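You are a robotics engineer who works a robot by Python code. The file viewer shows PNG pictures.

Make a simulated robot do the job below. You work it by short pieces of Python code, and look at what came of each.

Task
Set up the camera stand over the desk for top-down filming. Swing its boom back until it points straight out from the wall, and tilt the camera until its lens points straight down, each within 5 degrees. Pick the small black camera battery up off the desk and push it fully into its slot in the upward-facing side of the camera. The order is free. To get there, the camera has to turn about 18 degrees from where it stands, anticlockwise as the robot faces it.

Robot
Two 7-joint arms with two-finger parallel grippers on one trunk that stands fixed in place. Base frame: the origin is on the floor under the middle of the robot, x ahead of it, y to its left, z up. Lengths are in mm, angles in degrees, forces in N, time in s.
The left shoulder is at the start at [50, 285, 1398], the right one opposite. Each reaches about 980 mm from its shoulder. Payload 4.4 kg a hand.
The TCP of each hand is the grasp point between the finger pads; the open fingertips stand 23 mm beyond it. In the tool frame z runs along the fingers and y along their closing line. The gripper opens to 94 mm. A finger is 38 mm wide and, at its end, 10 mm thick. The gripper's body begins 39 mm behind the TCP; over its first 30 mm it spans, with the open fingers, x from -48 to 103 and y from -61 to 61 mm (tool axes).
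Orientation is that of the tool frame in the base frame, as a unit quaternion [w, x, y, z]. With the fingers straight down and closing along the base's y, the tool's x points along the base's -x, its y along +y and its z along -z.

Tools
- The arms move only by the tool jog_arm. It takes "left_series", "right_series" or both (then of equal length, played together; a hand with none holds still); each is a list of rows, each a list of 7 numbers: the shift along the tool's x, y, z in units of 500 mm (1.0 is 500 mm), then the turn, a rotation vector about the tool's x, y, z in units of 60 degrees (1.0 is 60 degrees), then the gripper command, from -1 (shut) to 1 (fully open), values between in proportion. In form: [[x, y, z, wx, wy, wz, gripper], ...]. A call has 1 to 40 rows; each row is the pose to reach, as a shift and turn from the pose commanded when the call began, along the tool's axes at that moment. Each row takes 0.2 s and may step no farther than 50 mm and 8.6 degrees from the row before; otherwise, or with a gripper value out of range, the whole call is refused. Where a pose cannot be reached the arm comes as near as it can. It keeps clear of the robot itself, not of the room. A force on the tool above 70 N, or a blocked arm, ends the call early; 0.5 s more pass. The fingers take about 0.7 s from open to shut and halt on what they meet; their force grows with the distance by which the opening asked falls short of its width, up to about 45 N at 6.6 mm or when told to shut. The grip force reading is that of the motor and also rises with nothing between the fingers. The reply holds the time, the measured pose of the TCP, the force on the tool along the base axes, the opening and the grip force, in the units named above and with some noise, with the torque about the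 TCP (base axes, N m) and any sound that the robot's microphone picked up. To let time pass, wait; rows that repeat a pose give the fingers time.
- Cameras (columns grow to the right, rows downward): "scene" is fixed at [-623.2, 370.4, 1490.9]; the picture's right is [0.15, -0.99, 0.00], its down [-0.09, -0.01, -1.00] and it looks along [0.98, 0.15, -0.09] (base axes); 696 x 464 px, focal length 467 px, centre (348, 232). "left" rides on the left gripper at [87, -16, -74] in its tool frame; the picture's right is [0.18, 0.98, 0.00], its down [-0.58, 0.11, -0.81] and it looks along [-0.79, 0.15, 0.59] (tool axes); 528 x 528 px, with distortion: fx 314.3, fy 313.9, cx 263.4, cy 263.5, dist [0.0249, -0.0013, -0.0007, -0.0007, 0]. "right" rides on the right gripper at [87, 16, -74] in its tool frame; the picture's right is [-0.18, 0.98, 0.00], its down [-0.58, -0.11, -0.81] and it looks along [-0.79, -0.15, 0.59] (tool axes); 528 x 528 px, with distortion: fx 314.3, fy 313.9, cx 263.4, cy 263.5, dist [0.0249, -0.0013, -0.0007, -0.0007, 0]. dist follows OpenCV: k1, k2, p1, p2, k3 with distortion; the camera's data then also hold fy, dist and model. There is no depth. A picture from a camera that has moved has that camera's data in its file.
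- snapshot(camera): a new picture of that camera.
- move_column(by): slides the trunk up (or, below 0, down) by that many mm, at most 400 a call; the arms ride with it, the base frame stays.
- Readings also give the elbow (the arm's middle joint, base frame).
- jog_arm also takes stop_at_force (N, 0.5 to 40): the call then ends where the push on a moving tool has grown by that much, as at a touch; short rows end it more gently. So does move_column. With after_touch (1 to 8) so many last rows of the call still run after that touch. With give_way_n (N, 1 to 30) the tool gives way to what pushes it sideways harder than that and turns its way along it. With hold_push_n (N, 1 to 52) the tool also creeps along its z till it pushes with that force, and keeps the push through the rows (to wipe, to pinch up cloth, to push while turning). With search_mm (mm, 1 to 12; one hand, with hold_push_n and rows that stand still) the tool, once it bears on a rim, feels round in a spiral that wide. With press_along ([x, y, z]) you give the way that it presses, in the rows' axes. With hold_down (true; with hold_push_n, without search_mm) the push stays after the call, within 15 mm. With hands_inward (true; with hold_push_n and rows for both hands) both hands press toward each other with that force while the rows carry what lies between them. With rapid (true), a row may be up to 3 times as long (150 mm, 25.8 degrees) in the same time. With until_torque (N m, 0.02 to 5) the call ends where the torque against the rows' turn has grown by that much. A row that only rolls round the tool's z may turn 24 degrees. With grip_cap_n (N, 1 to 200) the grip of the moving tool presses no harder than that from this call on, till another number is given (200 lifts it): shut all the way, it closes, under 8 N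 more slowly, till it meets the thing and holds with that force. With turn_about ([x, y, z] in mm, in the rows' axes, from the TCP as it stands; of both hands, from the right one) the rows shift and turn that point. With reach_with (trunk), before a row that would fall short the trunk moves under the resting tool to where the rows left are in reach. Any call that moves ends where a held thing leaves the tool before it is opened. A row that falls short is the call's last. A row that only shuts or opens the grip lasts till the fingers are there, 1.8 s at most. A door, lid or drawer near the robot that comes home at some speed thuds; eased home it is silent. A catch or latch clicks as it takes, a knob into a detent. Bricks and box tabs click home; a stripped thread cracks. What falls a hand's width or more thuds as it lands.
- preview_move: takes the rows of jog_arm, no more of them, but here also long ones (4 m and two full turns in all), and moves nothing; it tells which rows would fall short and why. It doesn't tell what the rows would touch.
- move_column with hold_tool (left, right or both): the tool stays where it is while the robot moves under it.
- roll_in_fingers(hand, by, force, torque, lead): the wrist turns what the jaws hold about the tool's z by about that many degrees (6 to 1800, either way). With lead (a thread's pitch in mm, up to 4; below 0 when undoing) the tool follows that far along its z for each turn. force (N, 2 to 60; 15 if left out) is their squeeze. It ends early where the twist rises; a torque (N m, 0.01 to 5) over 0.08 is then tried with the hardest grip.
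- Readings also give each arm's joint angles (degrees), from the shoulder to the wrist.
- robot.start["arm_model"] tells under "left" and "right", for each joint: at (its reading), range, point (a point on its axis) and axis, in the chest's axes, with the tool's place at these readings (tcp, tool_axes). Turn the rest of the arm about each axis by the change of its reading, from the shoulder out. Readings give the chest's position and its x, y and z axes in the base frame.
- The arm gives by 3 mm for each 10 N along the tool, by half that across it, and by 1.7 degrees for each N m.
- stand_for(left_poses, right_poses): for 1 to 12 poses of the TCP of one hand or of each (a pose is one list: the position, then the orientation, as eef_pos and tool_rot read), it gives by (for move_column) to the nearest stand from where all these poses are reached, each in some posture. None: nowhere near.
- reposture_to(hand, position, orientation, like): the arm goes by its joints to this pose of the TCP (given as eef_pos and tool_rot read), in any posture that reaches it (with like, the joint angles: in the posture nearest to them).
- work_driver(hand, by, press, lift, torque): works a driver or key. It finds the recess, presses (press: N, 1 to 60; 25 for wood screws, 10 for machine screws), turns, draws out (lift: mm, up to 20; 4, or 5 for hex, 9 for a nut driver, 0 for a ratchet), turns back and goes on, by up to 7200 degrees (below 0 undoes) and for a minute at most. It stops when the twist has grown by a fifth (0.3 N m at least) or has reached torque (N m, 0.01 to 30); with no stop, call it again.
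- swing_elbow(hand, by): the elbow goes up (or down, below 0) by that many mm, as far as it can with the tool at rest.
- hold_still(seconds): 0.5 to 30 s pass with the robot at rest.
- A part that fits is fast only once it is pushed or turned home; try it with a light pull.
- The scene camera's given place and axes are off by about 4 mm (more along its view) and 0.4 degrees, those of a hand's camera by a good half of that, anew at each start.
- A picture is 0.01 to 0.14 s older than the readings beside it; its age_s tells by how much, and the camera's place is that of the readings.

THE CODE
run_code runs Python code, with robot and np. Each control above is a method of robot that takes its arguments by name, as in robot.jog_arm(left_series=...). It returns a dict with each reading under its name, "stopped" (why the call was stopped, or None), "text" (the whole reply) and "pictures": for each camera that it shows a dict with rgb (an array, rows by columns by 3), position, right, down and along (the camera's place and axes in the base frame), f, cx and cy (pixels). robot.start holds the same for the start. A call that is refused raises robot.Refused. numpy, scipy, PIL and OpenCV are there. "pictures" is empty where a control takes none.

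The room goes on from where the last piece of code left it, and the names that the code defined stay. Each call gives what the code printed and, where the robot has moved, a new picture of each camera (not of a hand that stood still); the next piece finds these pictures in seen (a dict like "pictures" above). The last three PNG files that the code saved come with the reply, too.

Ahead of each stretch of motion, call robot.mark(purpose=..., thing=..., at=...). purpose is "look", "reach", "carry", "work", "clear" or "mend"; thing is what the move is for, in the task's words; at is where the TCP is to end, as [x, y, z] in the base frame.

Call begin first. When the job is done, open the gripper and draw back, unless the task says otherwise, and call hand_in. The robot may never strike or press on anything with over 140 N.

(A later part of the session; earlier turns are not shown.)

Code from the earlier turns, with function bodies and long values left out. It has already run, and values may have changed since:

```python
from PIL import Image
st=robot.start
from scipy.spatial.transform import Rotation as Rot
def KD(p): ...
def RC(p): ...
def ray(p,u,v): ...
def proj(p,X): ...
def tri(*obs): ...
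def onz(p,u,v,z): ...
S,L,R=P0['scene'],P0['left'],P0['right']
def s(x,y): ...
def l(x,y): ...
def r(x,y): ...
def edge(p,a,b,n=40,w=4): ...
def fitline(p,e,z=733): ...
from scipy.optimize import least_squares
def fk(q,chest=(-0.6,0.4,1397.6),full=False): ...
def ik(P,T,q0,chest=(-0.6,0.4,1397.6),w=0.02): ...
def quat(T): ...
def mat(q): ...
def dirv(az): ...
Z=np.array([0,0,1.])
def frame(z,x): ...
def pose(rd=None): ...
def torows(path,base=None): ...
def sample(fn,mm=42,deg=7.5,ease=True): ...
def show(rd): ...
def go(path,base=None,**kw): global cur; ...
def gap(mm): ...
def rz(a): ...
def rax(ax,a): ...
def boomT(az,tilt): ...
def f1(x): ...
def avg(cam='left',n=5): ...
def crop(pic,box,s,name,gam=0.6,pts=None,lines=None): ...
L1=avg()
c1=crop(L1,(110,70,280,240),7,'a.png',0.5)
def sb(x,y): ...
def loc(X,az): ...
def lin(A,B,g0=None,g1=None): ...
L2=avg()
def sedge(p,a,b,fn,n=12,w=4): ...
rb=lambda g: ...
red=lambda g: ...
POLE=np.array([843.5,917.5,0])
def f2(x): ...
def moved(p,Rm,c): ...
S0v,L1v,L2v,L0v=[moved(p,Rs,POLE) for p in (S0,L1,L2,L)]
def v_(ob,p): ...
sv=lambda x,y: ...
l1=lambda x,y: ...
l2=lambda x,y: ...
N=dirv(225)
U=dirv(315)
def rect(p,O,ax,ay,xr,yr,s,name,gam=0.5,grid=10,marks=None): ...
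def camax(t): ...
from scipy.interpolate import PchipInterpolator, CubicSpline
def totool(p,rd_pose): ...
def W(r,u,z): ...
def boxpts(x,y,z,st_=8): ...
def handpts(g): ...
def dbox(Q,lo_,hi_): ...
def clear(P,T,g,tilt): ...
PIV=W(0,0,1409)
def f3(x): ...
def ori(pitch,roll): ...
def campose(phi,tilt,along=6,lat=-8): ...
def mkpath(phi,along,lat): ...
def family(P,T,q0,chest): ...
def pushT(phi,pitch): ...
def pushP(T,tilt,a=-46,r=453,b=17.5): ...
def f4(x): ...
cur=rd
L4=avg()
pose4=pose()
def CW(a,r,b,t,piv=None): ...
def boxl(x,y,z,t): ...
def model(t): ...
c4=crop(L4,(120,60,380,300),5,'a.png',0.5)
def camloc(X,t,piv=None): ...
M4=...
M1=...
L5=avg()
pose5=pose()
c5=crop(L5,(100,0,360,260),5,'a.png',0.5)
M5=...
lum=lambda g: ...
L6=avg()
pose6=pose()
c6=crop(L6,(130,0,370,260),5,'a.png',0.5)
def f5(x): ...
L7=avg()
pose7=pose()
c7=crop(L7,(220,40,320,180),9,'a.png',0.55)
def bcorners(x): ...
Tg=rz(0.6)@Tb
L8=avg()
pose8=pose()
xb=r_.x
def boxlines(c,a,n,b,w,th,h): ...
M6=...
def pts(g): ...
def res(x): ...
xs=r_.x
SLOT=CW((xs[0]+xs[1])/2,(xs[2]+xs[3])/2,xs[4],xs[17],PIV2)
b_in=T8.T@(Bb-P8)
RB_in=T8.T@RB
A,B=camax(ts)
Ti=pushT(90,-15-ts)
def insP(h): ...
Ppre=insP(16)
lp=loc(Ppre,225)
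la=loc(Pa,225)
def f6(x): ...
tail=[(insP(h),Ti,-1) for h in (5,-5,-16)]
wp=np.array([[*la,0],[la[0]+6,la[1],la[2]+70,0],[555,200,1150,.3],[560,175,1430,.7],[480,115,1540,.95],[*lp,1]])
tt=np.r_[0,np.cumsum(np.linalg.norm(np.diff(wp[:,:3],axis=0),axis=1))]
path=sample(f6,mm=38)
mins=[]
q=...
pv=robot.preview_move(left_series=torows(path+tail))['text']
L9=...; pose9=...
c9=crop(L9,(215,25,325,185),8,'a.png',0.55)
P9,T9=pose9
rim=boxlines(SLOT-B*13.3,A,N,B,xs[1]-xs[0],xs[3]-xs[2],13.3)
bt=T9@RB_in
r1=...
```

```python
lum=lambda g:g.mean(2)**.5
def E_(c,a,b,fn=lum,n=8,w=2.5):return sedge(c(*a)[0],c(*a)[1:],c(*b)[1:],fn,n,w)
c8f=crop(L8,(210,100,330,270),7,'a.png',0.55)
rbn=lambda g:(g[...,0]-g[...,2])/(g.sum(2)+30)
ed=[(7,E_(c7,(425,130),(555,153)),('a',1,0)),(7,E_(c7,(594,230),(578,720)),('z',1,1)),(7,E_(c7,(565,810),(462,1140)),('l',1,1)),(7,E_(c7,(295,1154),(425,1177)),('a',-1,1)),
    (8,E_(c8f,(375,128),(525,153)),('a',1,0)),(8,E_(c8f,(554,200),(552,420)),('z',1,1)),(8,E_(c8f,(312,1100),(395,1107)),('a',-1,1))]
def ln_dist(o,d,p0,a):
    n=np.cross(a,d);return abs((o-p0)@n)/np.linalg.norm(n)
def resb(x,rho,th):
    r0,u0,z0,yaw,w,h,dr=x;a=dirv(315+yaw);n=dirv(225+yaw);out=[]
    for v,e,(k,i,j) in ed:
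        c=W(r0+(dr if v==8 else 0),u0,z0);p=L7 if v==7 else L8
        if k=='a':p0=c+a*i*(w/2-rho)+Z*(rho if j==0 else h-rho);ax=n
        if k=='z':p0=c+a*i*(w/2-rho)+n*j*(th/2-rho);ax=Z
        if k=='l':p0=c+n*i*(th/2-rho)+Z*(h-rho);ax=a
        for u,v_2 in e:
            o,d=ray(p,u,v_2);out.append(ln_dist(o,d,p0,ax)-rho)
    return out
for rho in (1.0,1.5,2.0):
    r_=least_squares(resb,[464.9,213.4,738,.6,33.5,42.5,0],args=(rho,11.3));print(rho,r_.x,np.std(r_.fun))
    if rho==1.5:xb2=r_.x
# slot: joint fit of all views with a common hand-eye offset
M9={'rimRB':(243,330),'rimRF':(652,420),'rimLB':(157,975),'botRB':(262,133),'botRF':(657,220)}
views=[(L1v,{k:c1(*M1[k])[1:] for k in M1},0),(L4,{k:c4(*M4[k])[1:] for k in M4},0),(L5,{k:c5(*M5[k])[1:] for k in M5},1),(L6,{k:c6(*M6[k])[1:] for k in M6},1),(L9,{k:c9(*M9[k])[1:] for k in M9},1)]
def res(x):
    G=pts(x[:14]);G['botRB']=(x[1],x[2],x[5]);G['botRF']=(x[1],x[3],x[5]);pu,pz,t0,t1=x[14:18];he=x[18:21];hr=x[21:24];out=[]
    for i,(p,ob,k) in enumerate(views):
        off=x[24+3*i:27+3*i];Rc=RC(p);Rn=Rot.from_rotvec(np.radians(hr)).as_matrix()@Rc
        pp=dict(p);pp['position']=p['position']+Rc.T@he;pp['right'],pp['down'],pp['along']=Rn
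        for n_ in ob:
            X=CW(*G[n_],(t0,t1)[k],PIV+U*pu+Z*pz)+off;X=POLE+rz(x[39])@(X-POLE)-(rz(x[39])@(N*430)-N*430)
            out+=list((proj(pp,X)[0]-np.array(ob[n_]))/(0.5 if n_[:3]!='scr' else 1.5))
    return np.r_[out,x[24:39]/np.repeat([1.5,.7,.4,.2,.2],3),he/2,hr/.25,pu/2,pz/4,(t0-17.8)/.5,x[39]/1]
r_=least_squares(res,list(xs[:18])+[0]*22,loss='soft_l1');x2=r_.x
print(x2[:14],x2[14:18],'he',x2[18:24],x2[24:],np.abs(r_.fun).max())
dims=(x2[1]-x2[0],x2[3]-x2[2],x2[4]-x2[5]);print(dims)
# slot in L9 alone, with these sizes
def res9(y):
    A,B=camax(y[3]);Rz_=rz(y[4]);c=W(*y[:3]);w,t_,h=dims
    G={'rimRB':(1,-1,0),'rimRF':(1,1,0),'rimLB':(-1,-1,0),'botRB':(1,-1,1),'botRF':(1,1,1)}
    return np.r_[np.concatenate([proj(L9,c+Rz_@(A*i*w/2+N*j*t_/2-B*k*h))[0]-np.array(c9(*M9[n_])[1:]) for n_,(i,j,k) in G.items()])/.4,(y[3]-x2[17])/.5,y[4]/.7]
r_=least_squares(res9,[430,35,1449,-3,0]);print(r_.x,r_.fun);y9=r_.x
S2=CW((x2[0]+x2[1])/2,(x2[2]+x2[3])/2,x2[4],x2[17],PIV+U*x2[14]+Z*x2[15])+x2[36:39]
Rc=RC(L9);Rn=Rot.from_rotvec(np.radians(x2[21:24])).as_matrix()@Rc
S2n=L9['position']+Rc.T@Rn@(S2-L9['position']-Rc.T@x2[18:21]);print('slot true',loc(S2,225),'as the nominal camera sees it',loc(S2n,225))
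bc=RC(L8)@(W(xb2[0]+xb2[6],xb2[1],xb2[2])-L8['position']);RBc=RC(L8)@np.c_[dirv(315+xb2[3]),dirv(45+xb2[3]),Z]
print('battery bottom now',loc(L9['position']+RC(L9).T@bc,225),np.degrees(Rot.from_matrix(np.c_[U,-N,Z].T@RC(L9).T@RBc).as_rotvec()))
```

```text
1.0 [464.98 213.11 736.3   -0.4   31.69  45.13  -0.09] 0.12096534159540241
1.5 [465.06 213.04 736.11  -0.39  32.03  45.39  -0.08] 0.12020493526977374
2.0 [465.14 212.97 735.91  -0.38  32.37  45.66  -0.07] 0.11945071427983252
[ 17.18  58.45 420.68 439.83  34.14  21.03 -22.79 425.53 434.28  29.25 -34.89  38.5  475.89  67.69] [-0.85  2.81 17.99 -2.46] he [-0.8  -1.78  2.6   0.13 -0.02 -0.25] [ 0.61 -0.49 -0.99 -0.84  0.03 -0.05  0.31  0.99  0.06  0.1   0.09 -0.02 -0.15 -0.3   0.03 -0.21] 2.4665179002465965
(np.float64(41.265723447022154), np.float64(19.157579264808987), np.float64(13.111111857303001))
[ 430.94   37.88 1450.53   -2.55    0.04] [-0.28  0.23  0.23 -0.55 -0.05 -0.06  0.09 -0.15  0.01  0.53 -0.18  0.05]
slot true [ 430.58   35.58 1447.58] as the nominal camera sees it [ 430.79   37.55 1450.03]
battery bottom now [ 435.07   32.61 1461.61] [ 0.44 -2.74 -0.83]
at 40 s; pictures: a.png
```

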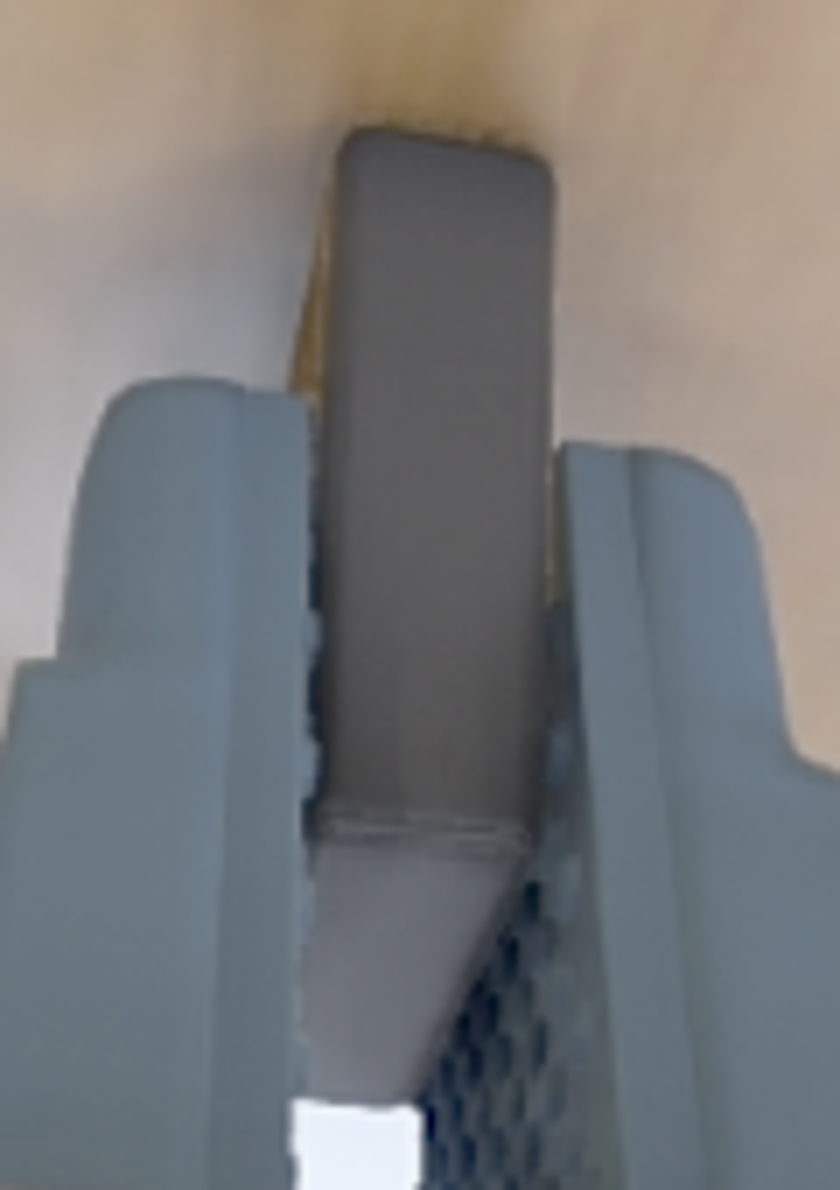

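```python
MT=np.mean([totool(p,ps)['position'] for p,ps in ((L,pose(st)),(L4,pose4),(L5,pose5),(L6,pose6),(L7,pose7),(L8,pose8),(L9,pose9))],0)
MR=Rot.from_matrix([RC(totool(p,ps)) for p,ps in ((L,pose(st)),(L4,pose4),(L5,pose5),(L6,pose6),(L7,pose7),(L8,pose8),(L9,pose9))]).mean().as_matrix()
def cpose(p):
    T=RC(p).T@MR;return np.array(p['position'])-T@MT,T
ts=-2.6;A,B=camax(ts)
SL=W(430.8,37.6,1450.1)
bc=RC(L8)@(W(465.0,213.1,736.6)-L8['position'])
def batnow(p):return np.array(p['position'])+RC(p).T@bc
Pa,Ta=cpose(L9);Ti=pushT(90,-15-ts)
bt_=Ta.T@(batnow(L9)-Pa);print(bt_,np.degrees(Rot.from_matrix(np.c_[U,-N,Z].T@Ti@Ta.T@np.c_[U,-N,Z]).as_rotvec()))
def insP(h):return SL+B*h-Ti@bt_
path=[(Pa+(insP(8)-Pa)*.6,Ti,-1),(insP(6),Ti,-1),(insP(3),Ti,-1)]
robot.mark(purpose="carry",thing="camera battery",at=insP(3).tolist())
rd=go(path,base=(Pa,Ta),stop_at_force=4)
L10=avg();print(loc(batnow(L10),225),loc(SL+B*3,225))
c10=crop(L10,(215,55,325,215),8,'a.png',0.55)
bt=RC(L10).T@RBc
crop(L10,(215,55,325,215),8,'b.png',0.55,lines=boxlines(SL-B*dims[2],A,N,B,*dims)+boxlines(SL,A,N,B,dims[0]-6,dims[1]-6,0)+boxlines(batnow(L10),bt[:,0],bt[:,1],bt[:,2],32.5,11.3,44.5))
```

```text
[ 9.37 -0.09 46.57] [-0.26  0.22 -0.16]
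{'stopped': None, 'time_s': 40.7, 'left_eef_pos': [567.0, 585.2, 1500.0], 'left_tool_rot': [-0.043, 0.92, -0.378, -0.096], 'left_wrist_force': [0.4, -0.8, 0.8], 'left_torque': [-0.01, -0.01, 0.02], 'left_finger_gap': 11.0, 'left_gripper_force': 29.9, 'left_joint angles': [137.9, 59.6, -123.7, 78.4, -76.8, 113.7, -32.7], 'left_elbow': [212.0, 639.9, 1559.8], "left joints allow a turn about the tool's z of": [140.0, -200.0], 'chest position': [-1.1, 1.0, 1396.1]}
["left joints allow a turn about the tool's z of: [140.0, -200.0]"]
[ 430.23   37.35 1454.59] [ 430.8    37.46 1453.1 ]
at 41 s; pictures: scene, left, a.png, b.png
```

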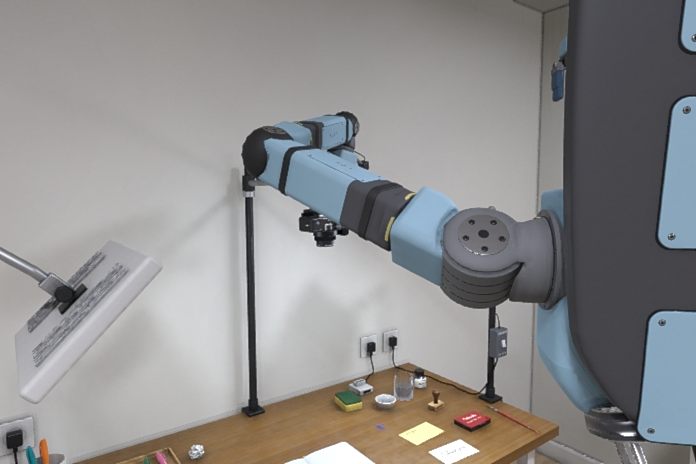

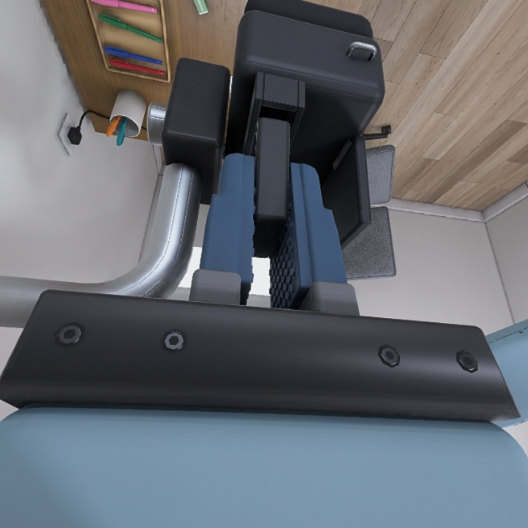

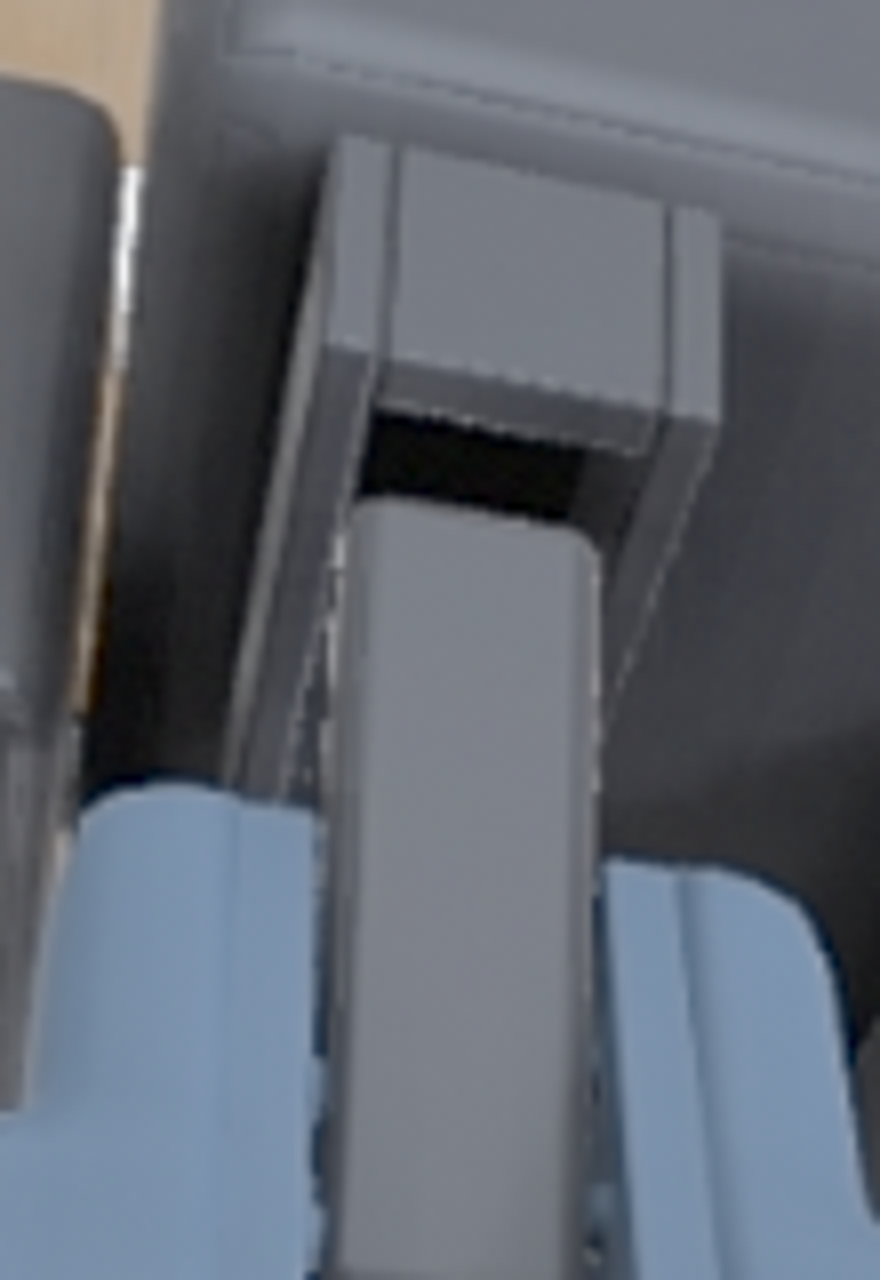

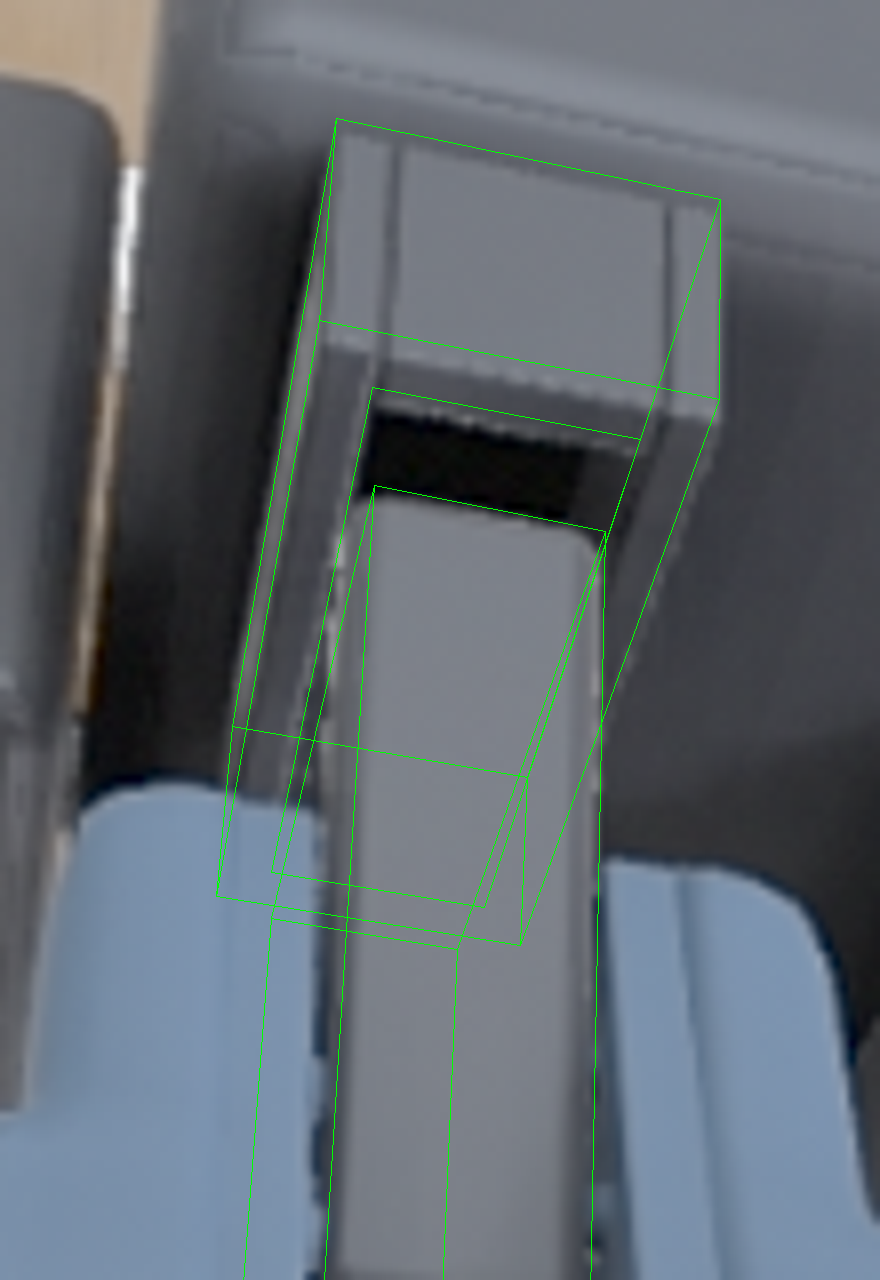

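```python
print(loc(cpose(L8)[0],225)-loc(cpose(L7)[0],225),loc(pose8[0],225)-loc(pose7[0],225),np.array([465,214.5,783])-loc(pose7[0],225))
print(np.degrees(Rot.from_matrix(cpose(L7)[1].T@cpose(L8)[1]).as_rotvec()),np.degrees(Rot.from_matrix(pose7[1].T@pose8[1]).as_rotvec()),np.degrees(Rot.from_matrix(pose7[1].T@Tg).as_rotvec()))
# joint-angle FK as a further witness
qa=[47.4, 25.7, -56.5, 42.2, -132.6, 82.4, -31.8];qb=[46.8, 21.3, -57.4, 29.9, -132.2, 74.5, -36.0]
print('fk',loc(fk(qb)[0],225)-loc(fk(qa)[0],225))
qa=[139.1, 60.0, -123.7, 79.0, -76.7, 114.7, -32.6];qb=[137.9, 59.6, -123.7, 78.4, -76.8, 113.7, -32.7]
print('fk',loc(fk(qb)[0],225)-loc(fk(qa)[0],225),loc(cpose(L10)[0],225)-loc(cpose(L9)[0],225),loc(insP(3),225)-loc(Pa,225))
def withpose(p,P,T):
    q=dict(p);q['position']=P+T@MT;q['right'],q['down'],q['along']=MR@T.T;return q
L8o=L8
P7c,T7c=cpose(L7)
L8=withpose(L8o,P7c+(W(465,214.5,783)-pose7[0]),T7c@pose7[1].T@Tg)
r_=least_squares(resb,[464.9,213.4,738,.6,33.5,42.5,0],args=(1.5,11.3));print(r_.x,np.std(r_.fun));xb3=r_.x
bc3=RC(L8)@(W(xb3[0]+xb3[6],xb3[1],xb3[2])-L8['position']);print(bc,bc3)
L8=L8o
M10={'rimRB':(321,340),'rimRF':(720,421),'botRB':(335,134),'botRF':(722,211)}
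def res10(y):
    A,B=camax(ts);c=W(*y[:3]);w,t_,h=dims
    G={'rimRB':(1,-1,0),'rimRF':(1,1,0),'botRB':(1,-1,1),'botRF':(1,1,1)}
    return np.concatenate([proj(L10,c+(A*i*w/2+N*j*t_/2-B*k*h))[0]-np.array(c10(*M10[n_])[1:]) for n_,(i,j,k) in G.items()])
r_=least_squares(res10,[430,35,1449]);print('slot in L10',r_.x,r_.fun)
for b_ in (bc,bc3):print('battery in L10',loc(L10['position']+RC(L10).T@b_,225))
```

```text
[  1.03 -15.67 -57.4 ] [ -0.57 -16.83 -56.1 ] [  0.64 -17.5  -57.6 ]
[-0.23  0.02 -0.48] [-0.45 -0.07 -0.35] [-0.18 -0.06 -0.53]
fk [  0.5  -18.05 -57.4 ]
fk [-4.99  5.02 -8.43] [-4.91  4.65 -7.51] [-4.51  5.01 -9.01]
[464.63 215.9  741.75   0.72  33.88  41.24  -1.25] 0.08448018431005325
[  1.61 -49.79 135.45] [  1.09 -46.6  129.  ]
slot in L10 [ 430.8    37.85 1451.62] [-0.3  -0.19  0.17 -0.4   0.05  0.03  0.09  0.58]
battery in L10 [ 430.23   37.35 1454.59]
battery in L10 [ 429.12   41.77 1460.17]
at 41 s; pictures: none, as the robot has not moved
```

```python
c7z=crop(L7,(240,48,300,108),20,'a.png',0.55)
c9z=crop(L9,(245,108,305,168),20,'b.png',0.55)
c8z=crop(L8,(245,108,305,168),20,'c.png',0.55)
```

```text
at 41 s; pictures: a.png, b.png, c.png
```

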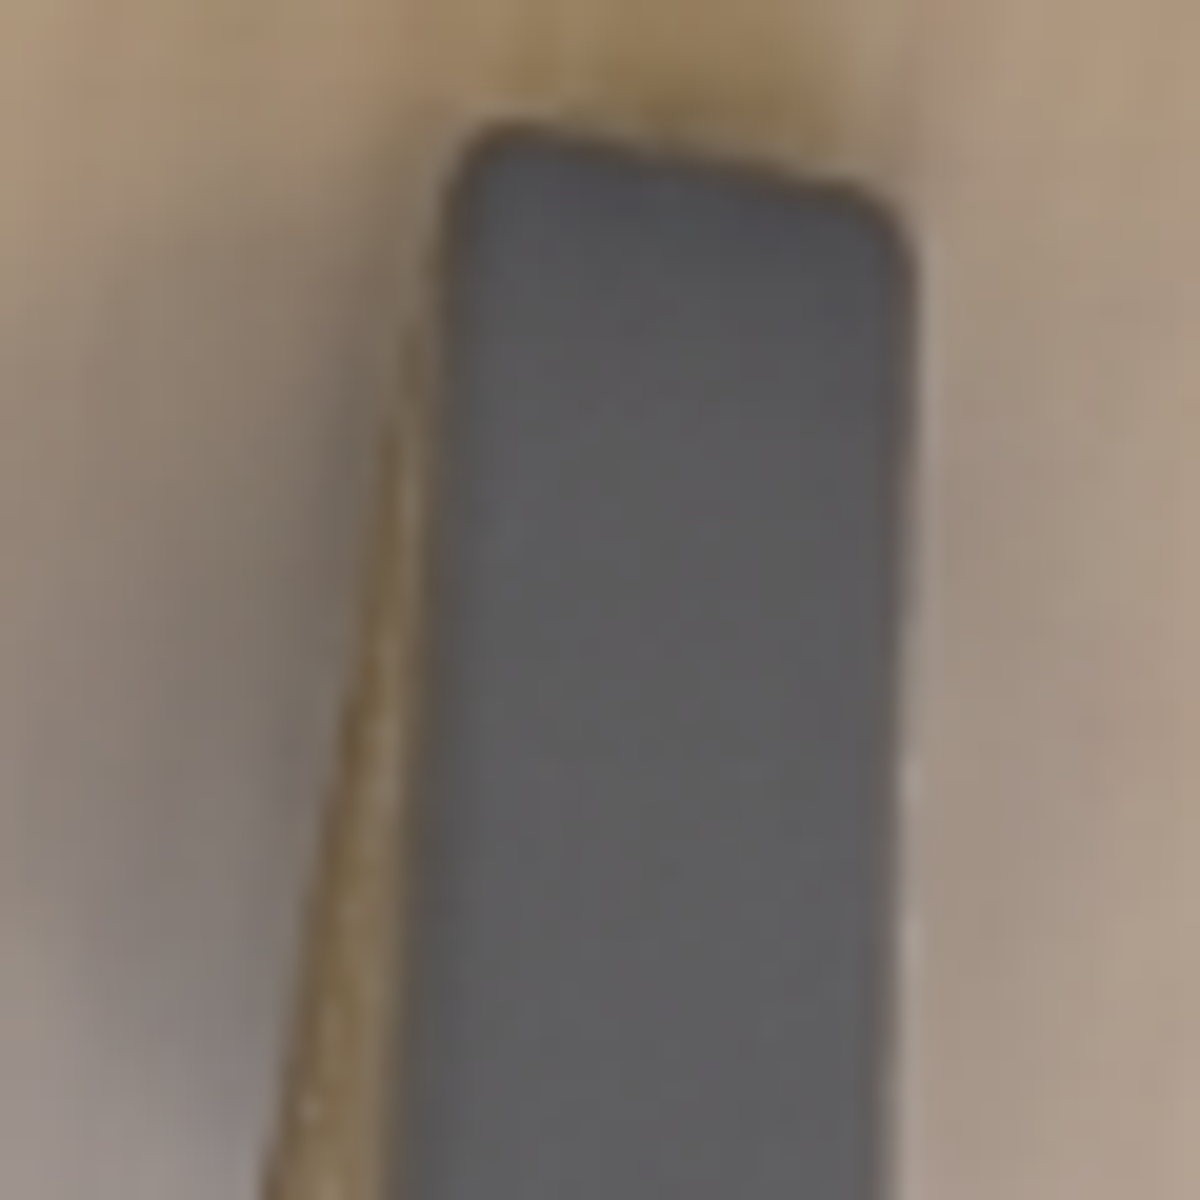

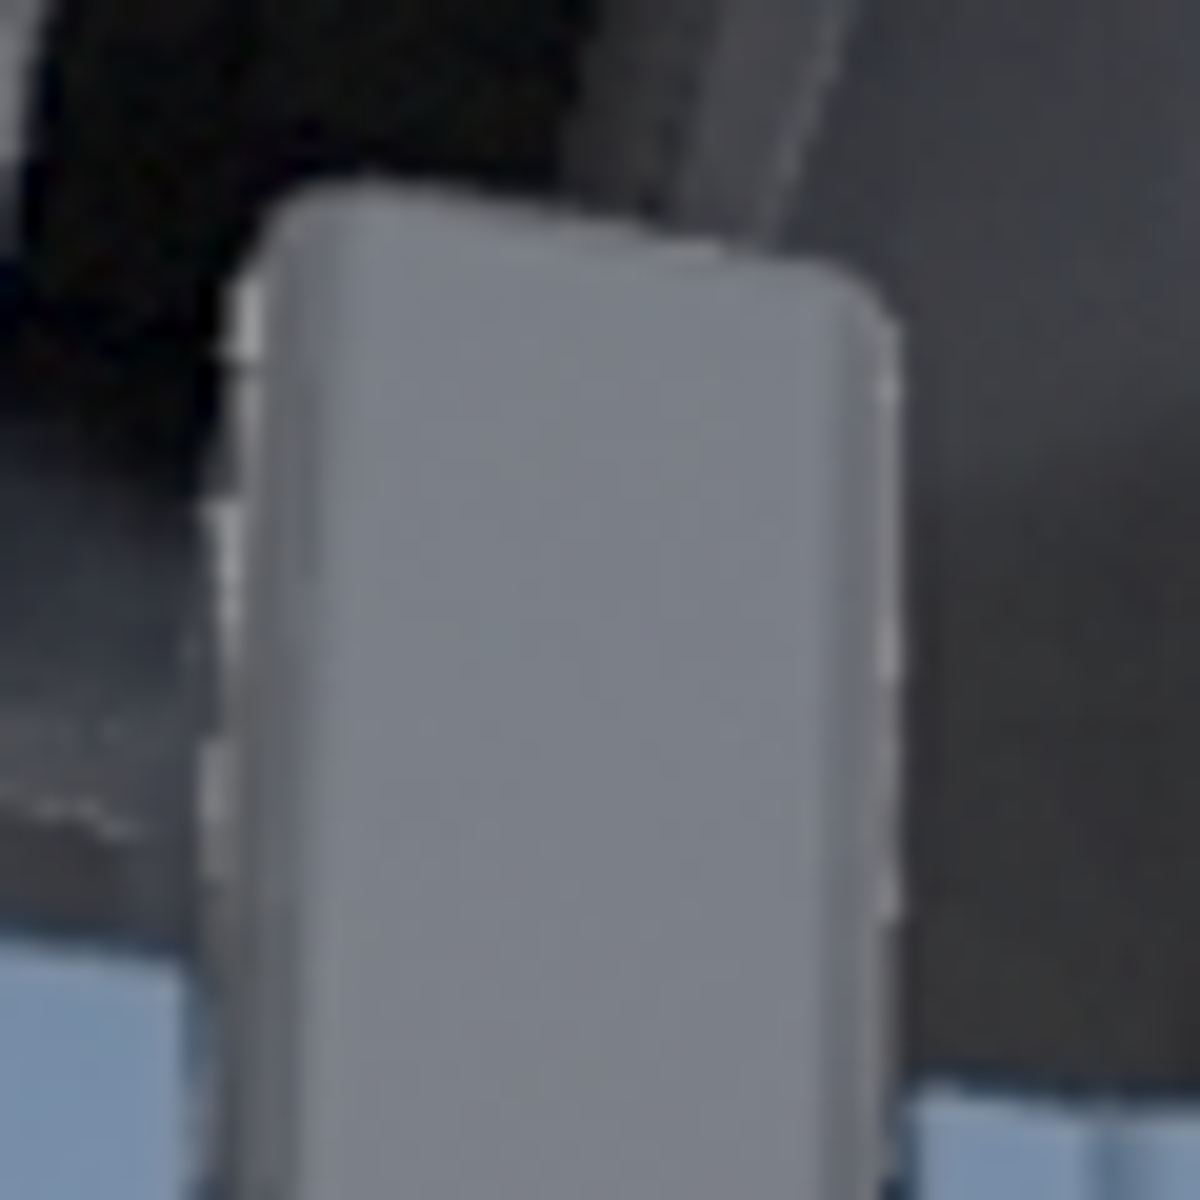

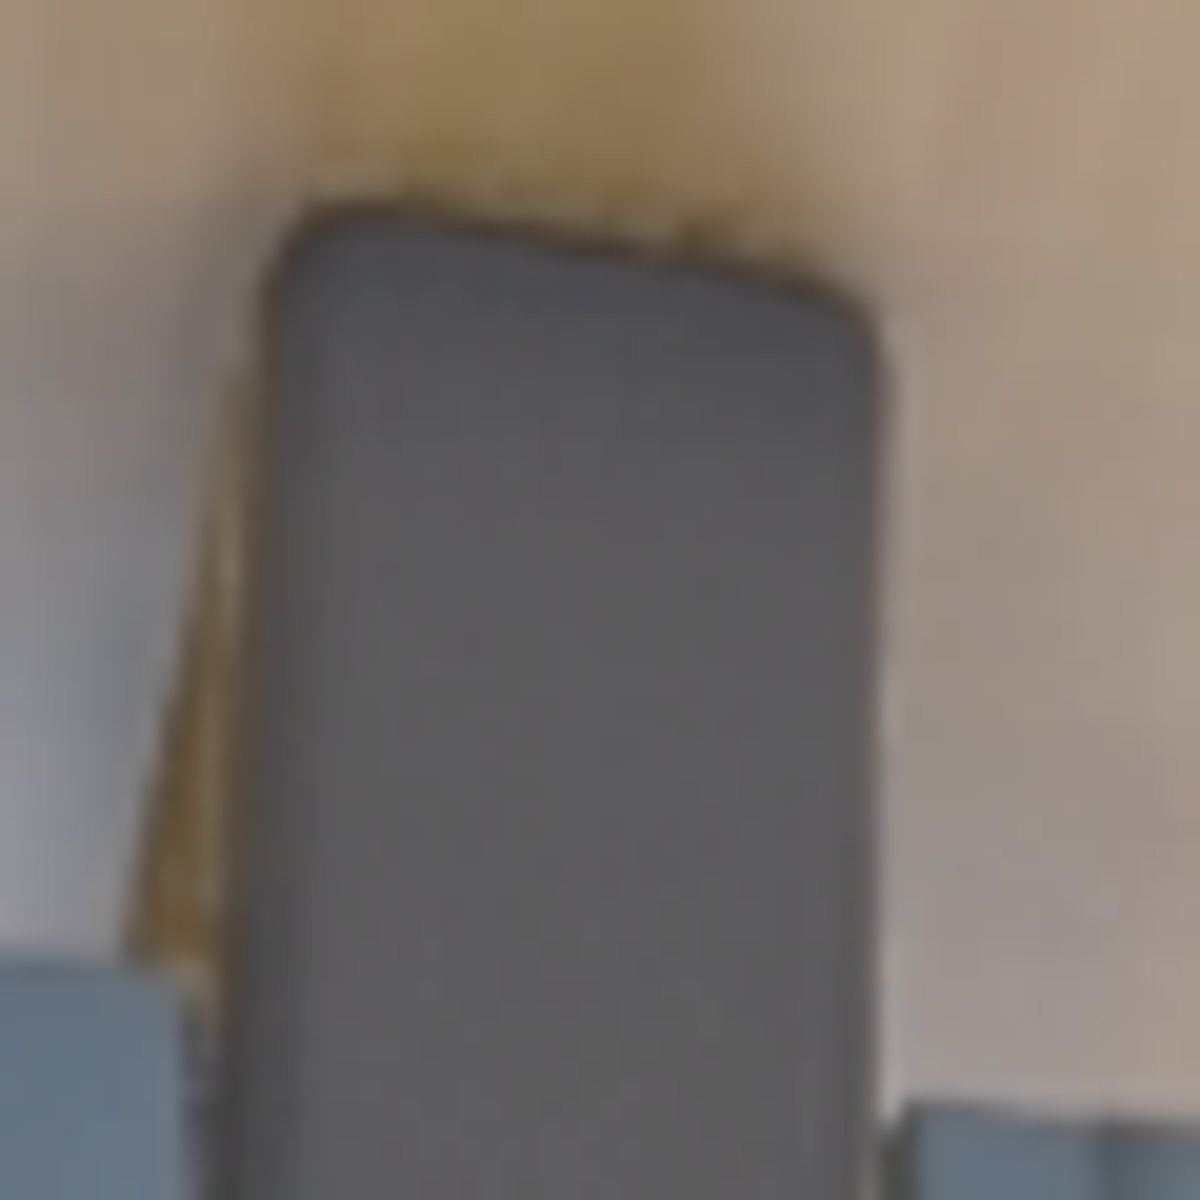

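```python
def montage(items,name,s=16,h=14):
    im=Image.new('RGB',(2*h*s*2,2*h*s*len(items)))
    for i,(p,pts_) in enumerate(items):
        for j,(u,v) in enumerate(pts_):
            t=Image.fromarray(np.clip((p['rgb']/255.)**.55*255,0,255).astype(np.uint8)).crop((u-h,v-h,u+h,v+h)).resize((2*h*s,2*h*s),Image.BICUBIC)
            im.paste(t,(j*2*h*s,i*2*h*s))
    im.save(name)
FP=[(L1,[(127,136),(398,181)]),(L2,[(158,141),(373,177)]),(L7,[(204,149),(336,170)])]
montage(FP,'a.png')
FP2=[(L8,[(254,156),(290,163)]),(L9,[(254,156),(290,163)])]
montage(FP2,'b.png')
```

```text
at 41 s; pictures: a.png, b.png
```

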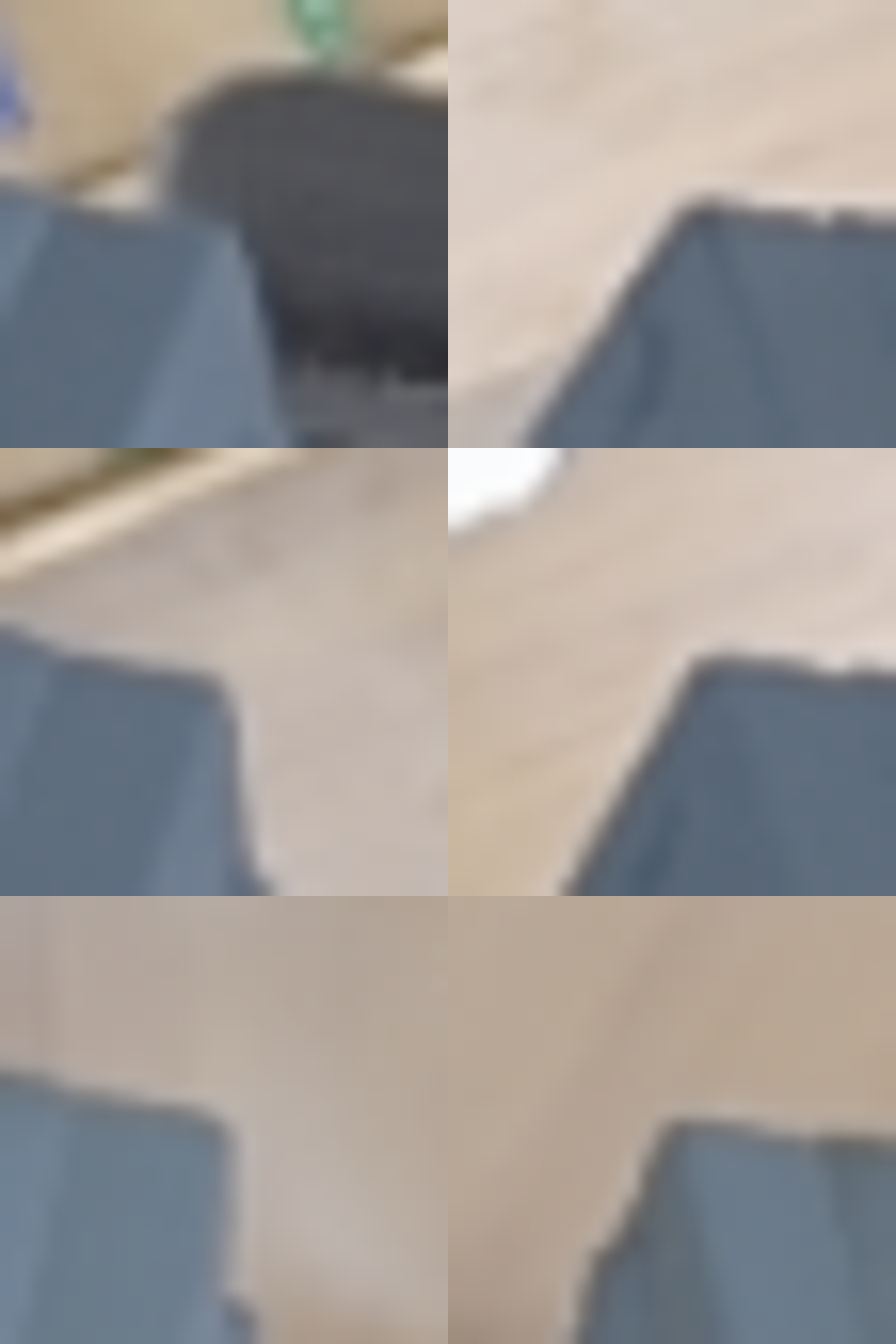

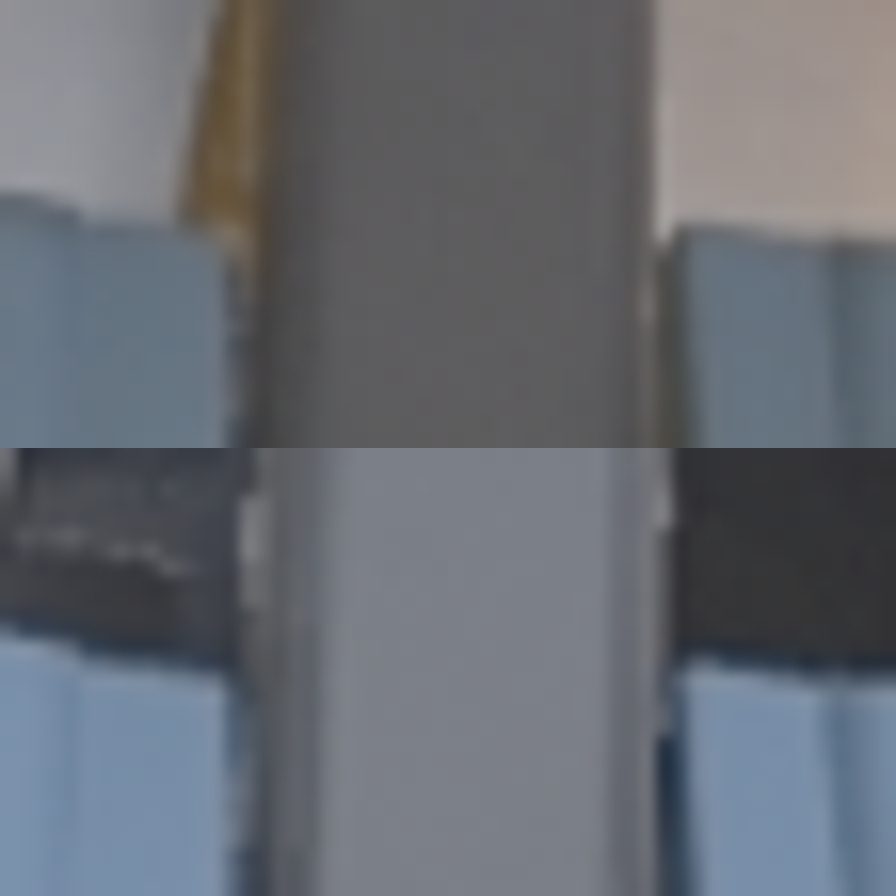

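```python
camT=withpose(L9,np.zeros(3),np.eye(3))
FO=[(93.9,(126.75,136.0),(398.75,179.2)),(75,(157.75,141.3),(374.25,175.4)),(45,(203.9,148.4),(335.25,169.5)),(11,(253.6,156),(290.0,162.6))]
def resf(x):
    Rr=Rot.from_rotvec(np.radians([x[5],0,x[6]])).as_matrix();ey=Rr@np.array([0,1,0]);out=[]
    for g_,a,b in FO:
        h=g_/2+(x[4] if g_==11 else x[3])
        out+=list(proj(camT,x[:3]-ey*h)[0]-a)+list(proj(camT,x[:3]+ey*h)[0]-b)
    return np.r_[out,x[5:]/.5*.3]
r_=least_squares(resf,[18.5,0,23,1,1,0,0]);print(r_.x,r_.fun);xf=r_.x
# battery's near face: its middle lies in the fingers' mid plane
for um in (272.0,272.25,272.5):
    o,d=ray(camT,um,159.4);X=o+d*(xf[1]-o[1])/d[1]
    o2,d2=ray(camT,*c9z(575,222)[1:]);dn=np.array([.26,0,.966])
    # slide down the face to the bottom edge's ray
    M=np.c_[dn[[0,2]],-d2[[0,2]]];k=np.linalg.solve(M,(o2-X)[[0,2]]);Xb=X+dn*k[0]
    wpx=np.linalg.norm([288.6-255.9,6]);dep=(X-o)@camT['along']
    P10,T10=cpose(L10)
    print(um,X,Xb,'thick',wpx*dep/314.3,'near bottom edge',loc(P10+T10@Xb,225))
A,B=camax(ts);print('slot inner near edge',loc(W(430.8,37.85,1451.62)+A*(dims[0]/2-3.05),225))
```

```text
[22.45 -1.19 19.94  0.64  0.96  0.25 -0.12] [ 0.17 -0.07 -0.18 -0.09 -0.23 -0.31  0.28  0.06  0.2   0.21  0.05 -0.08 -0.21  0.55 -0.09 -0.27  0.15 -0.07]
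272.0 [22.74 -1.19 19.59] [27.48 -1.19 37.21] thick 11.50061523366775 near bottom edge [ 429.11   57.02 1459.95]
272.25 [23.12 -1.19 19.07] [27.83 -1.19 36.57] thick 11.436325868582749 near bottom edge [ 429.11   57.49 1460.5 ]
272.5 [23.49 -1.19 18.55] [28.17 -1.19 35.94] thick 11.372751172876953 near bottom edge [ 429.11   57.96 1461.05]
slot inner near edge [ 430.8    55.41 1452.42]
at 41 s; pictures: none, as the robot has not moved
```

```python
Pa,Ta=cpose(L10)
off=-U*3.3+N*1.6
path=[(Pa+off*.7-B*2,Ta,-1),(Pa+off-B*4,Ta,-1)]+[(Pa+off-B*h,Ta,-1) for h in np.arange(5.5,23.6,1.5)]
robot.mark(purpose="work",thing="camera battery",at=path[-1][0].tolist())
rd=go(path,base=(Pa,Ta),stop_at_force=3.5)
L11=avg();print(loc(cpose(L11)[0],225)-loc(Pa,225),loc(pose()[0],225)-loc(np.array([567.0,585.2,1500.0]),225))
c11=crop(L11,(215,75,325,235),8,'a.png',0.55)
```

```text
{'stopped': "stopped in row 8 (left hand): the force on the tool changed by as much as was asked; the commanded pose now lies on the row's line, as far along as the tool got", 'time_s': 42.7, 'left_eef_pos': [563.1, 587.2, 1491.9], 'left_tool_rot': [-0.043, 0.92, -0.378, -0.096], 'left_wrist_force': [0.1, 0.0, 0.1], 'left_torque': [0.0, -0.02, -0.02], 'left_finger_gap': 11.0, 'left_gripper_force': 29.4, 'left_joint angles': [137.7, 60.6, -123.7, 79.8, -77.2, 113.2, -32.2], 'left_elbow': [206.5, 641.9, 1554.2], "left joints allow a turn about the tool's z of": [140.0, -200.0], 'chest position': [-0.9, 0.8, 1396.1]}
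["left joints allow a turn about the tool's z of: [140.0, -200.0]", "stopped in row 8 (left hand): the force on the tool changed by as much as was asked; the commanded pose now lies on the row's line, as far along as the tool got"]
[ 1.97 -4.   -7.58] [ 1.34 -4.17 -8.1 ]
at 43 s; pictures: scene, left, a.png
```

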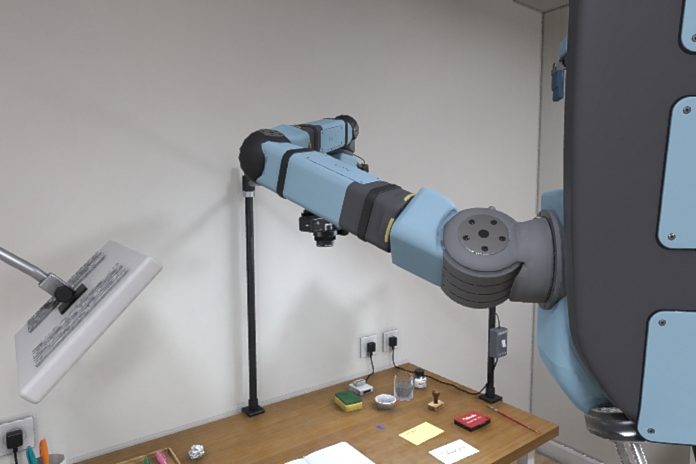

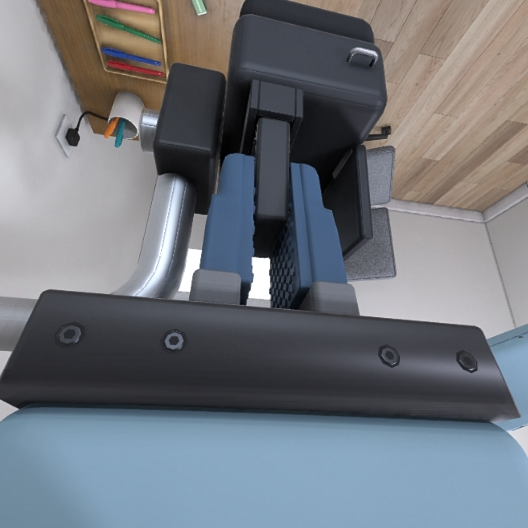

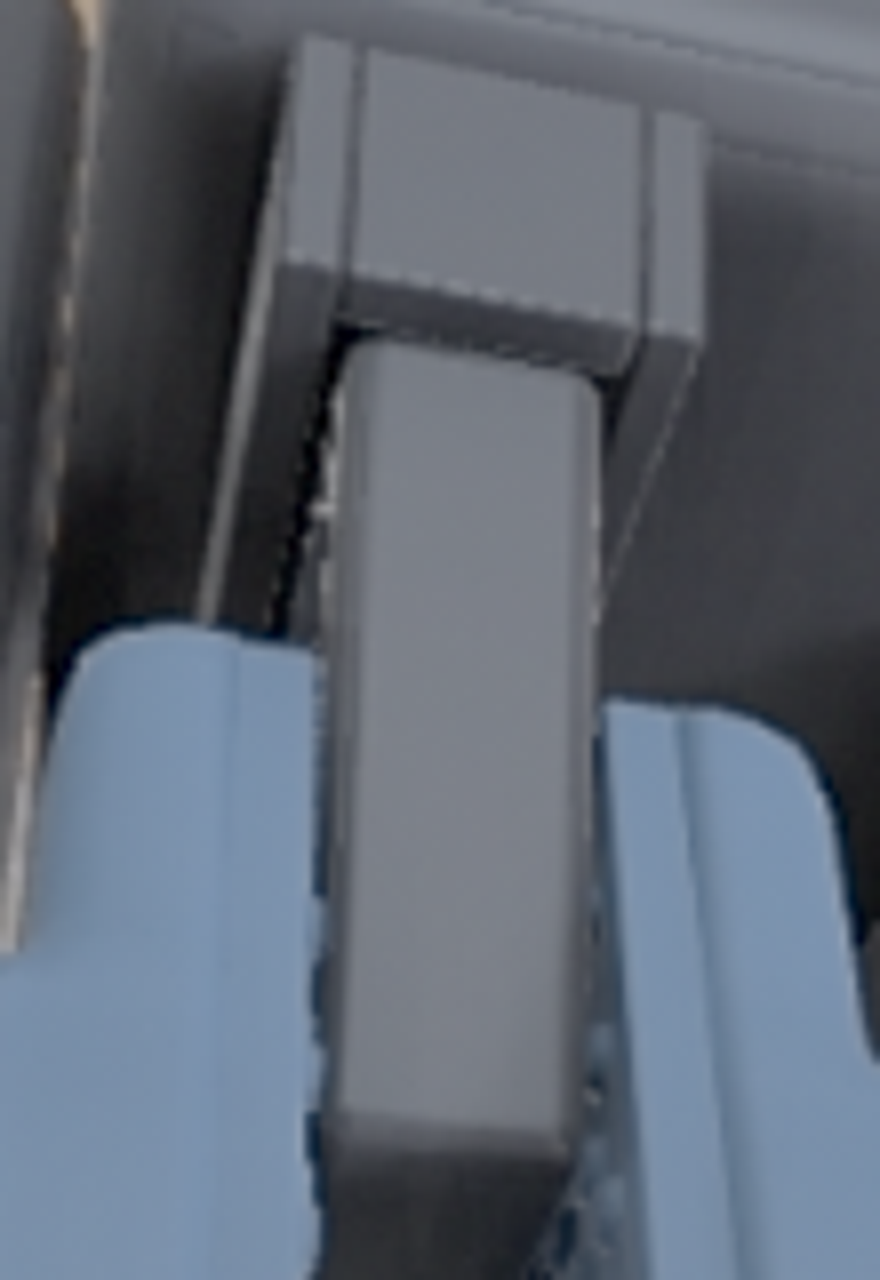

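```python
c11z=crop(L11,(240,98,310,163),18,'a.png',0.4)
M11={'rimRB':(281,260),'rimRF':(702,343),'botRB':(300,33),'botRF':(707,120)}
def slotfit(p,c,M):
    def r(y):
        A,B=camax(ts);cc=W(*y[:3]);w,t_,h=dims
        G={'rimRB':(1,-1,0),'rimRF':(1,1,0),'botRB':(1,-1,1),'botRF':(1,1,1)}
        return np.concatenate([proj(p,cc+(A*i*w/2+N*j*t_/2-B*k*h))[0]-np.array(c(*M[n_])[1:]) for n_,(i,j,k) in G.items()])
    r_=least_squares(r,[430,35,1449]);return r_.x,r_.fun
y11,f_=slotfit(L11,c11,M11);print(y11,f_)
A,B=camax(ts)
rect(L11,W(*y11),N,A,(-14,14),(-22,24),25,'b.png',0.4,grid=2)
P11,T11=cpose(L11);print(loc(P11+T11@np.array([27.83,-1.19,36.57]),225),loc(W(*y11)+A*(dims[0]/2-3.05),225))
```

```text
[ 430.96   36.56 1452.86] [-0.29 -0.42  0.38 -0.44 -0.18  0.56  0.1   0.33]
[ 430.99   53.39 1452.88] [ 430.96   54.13 1453.66]
at 43 s; pictures: a.png, b.png
```

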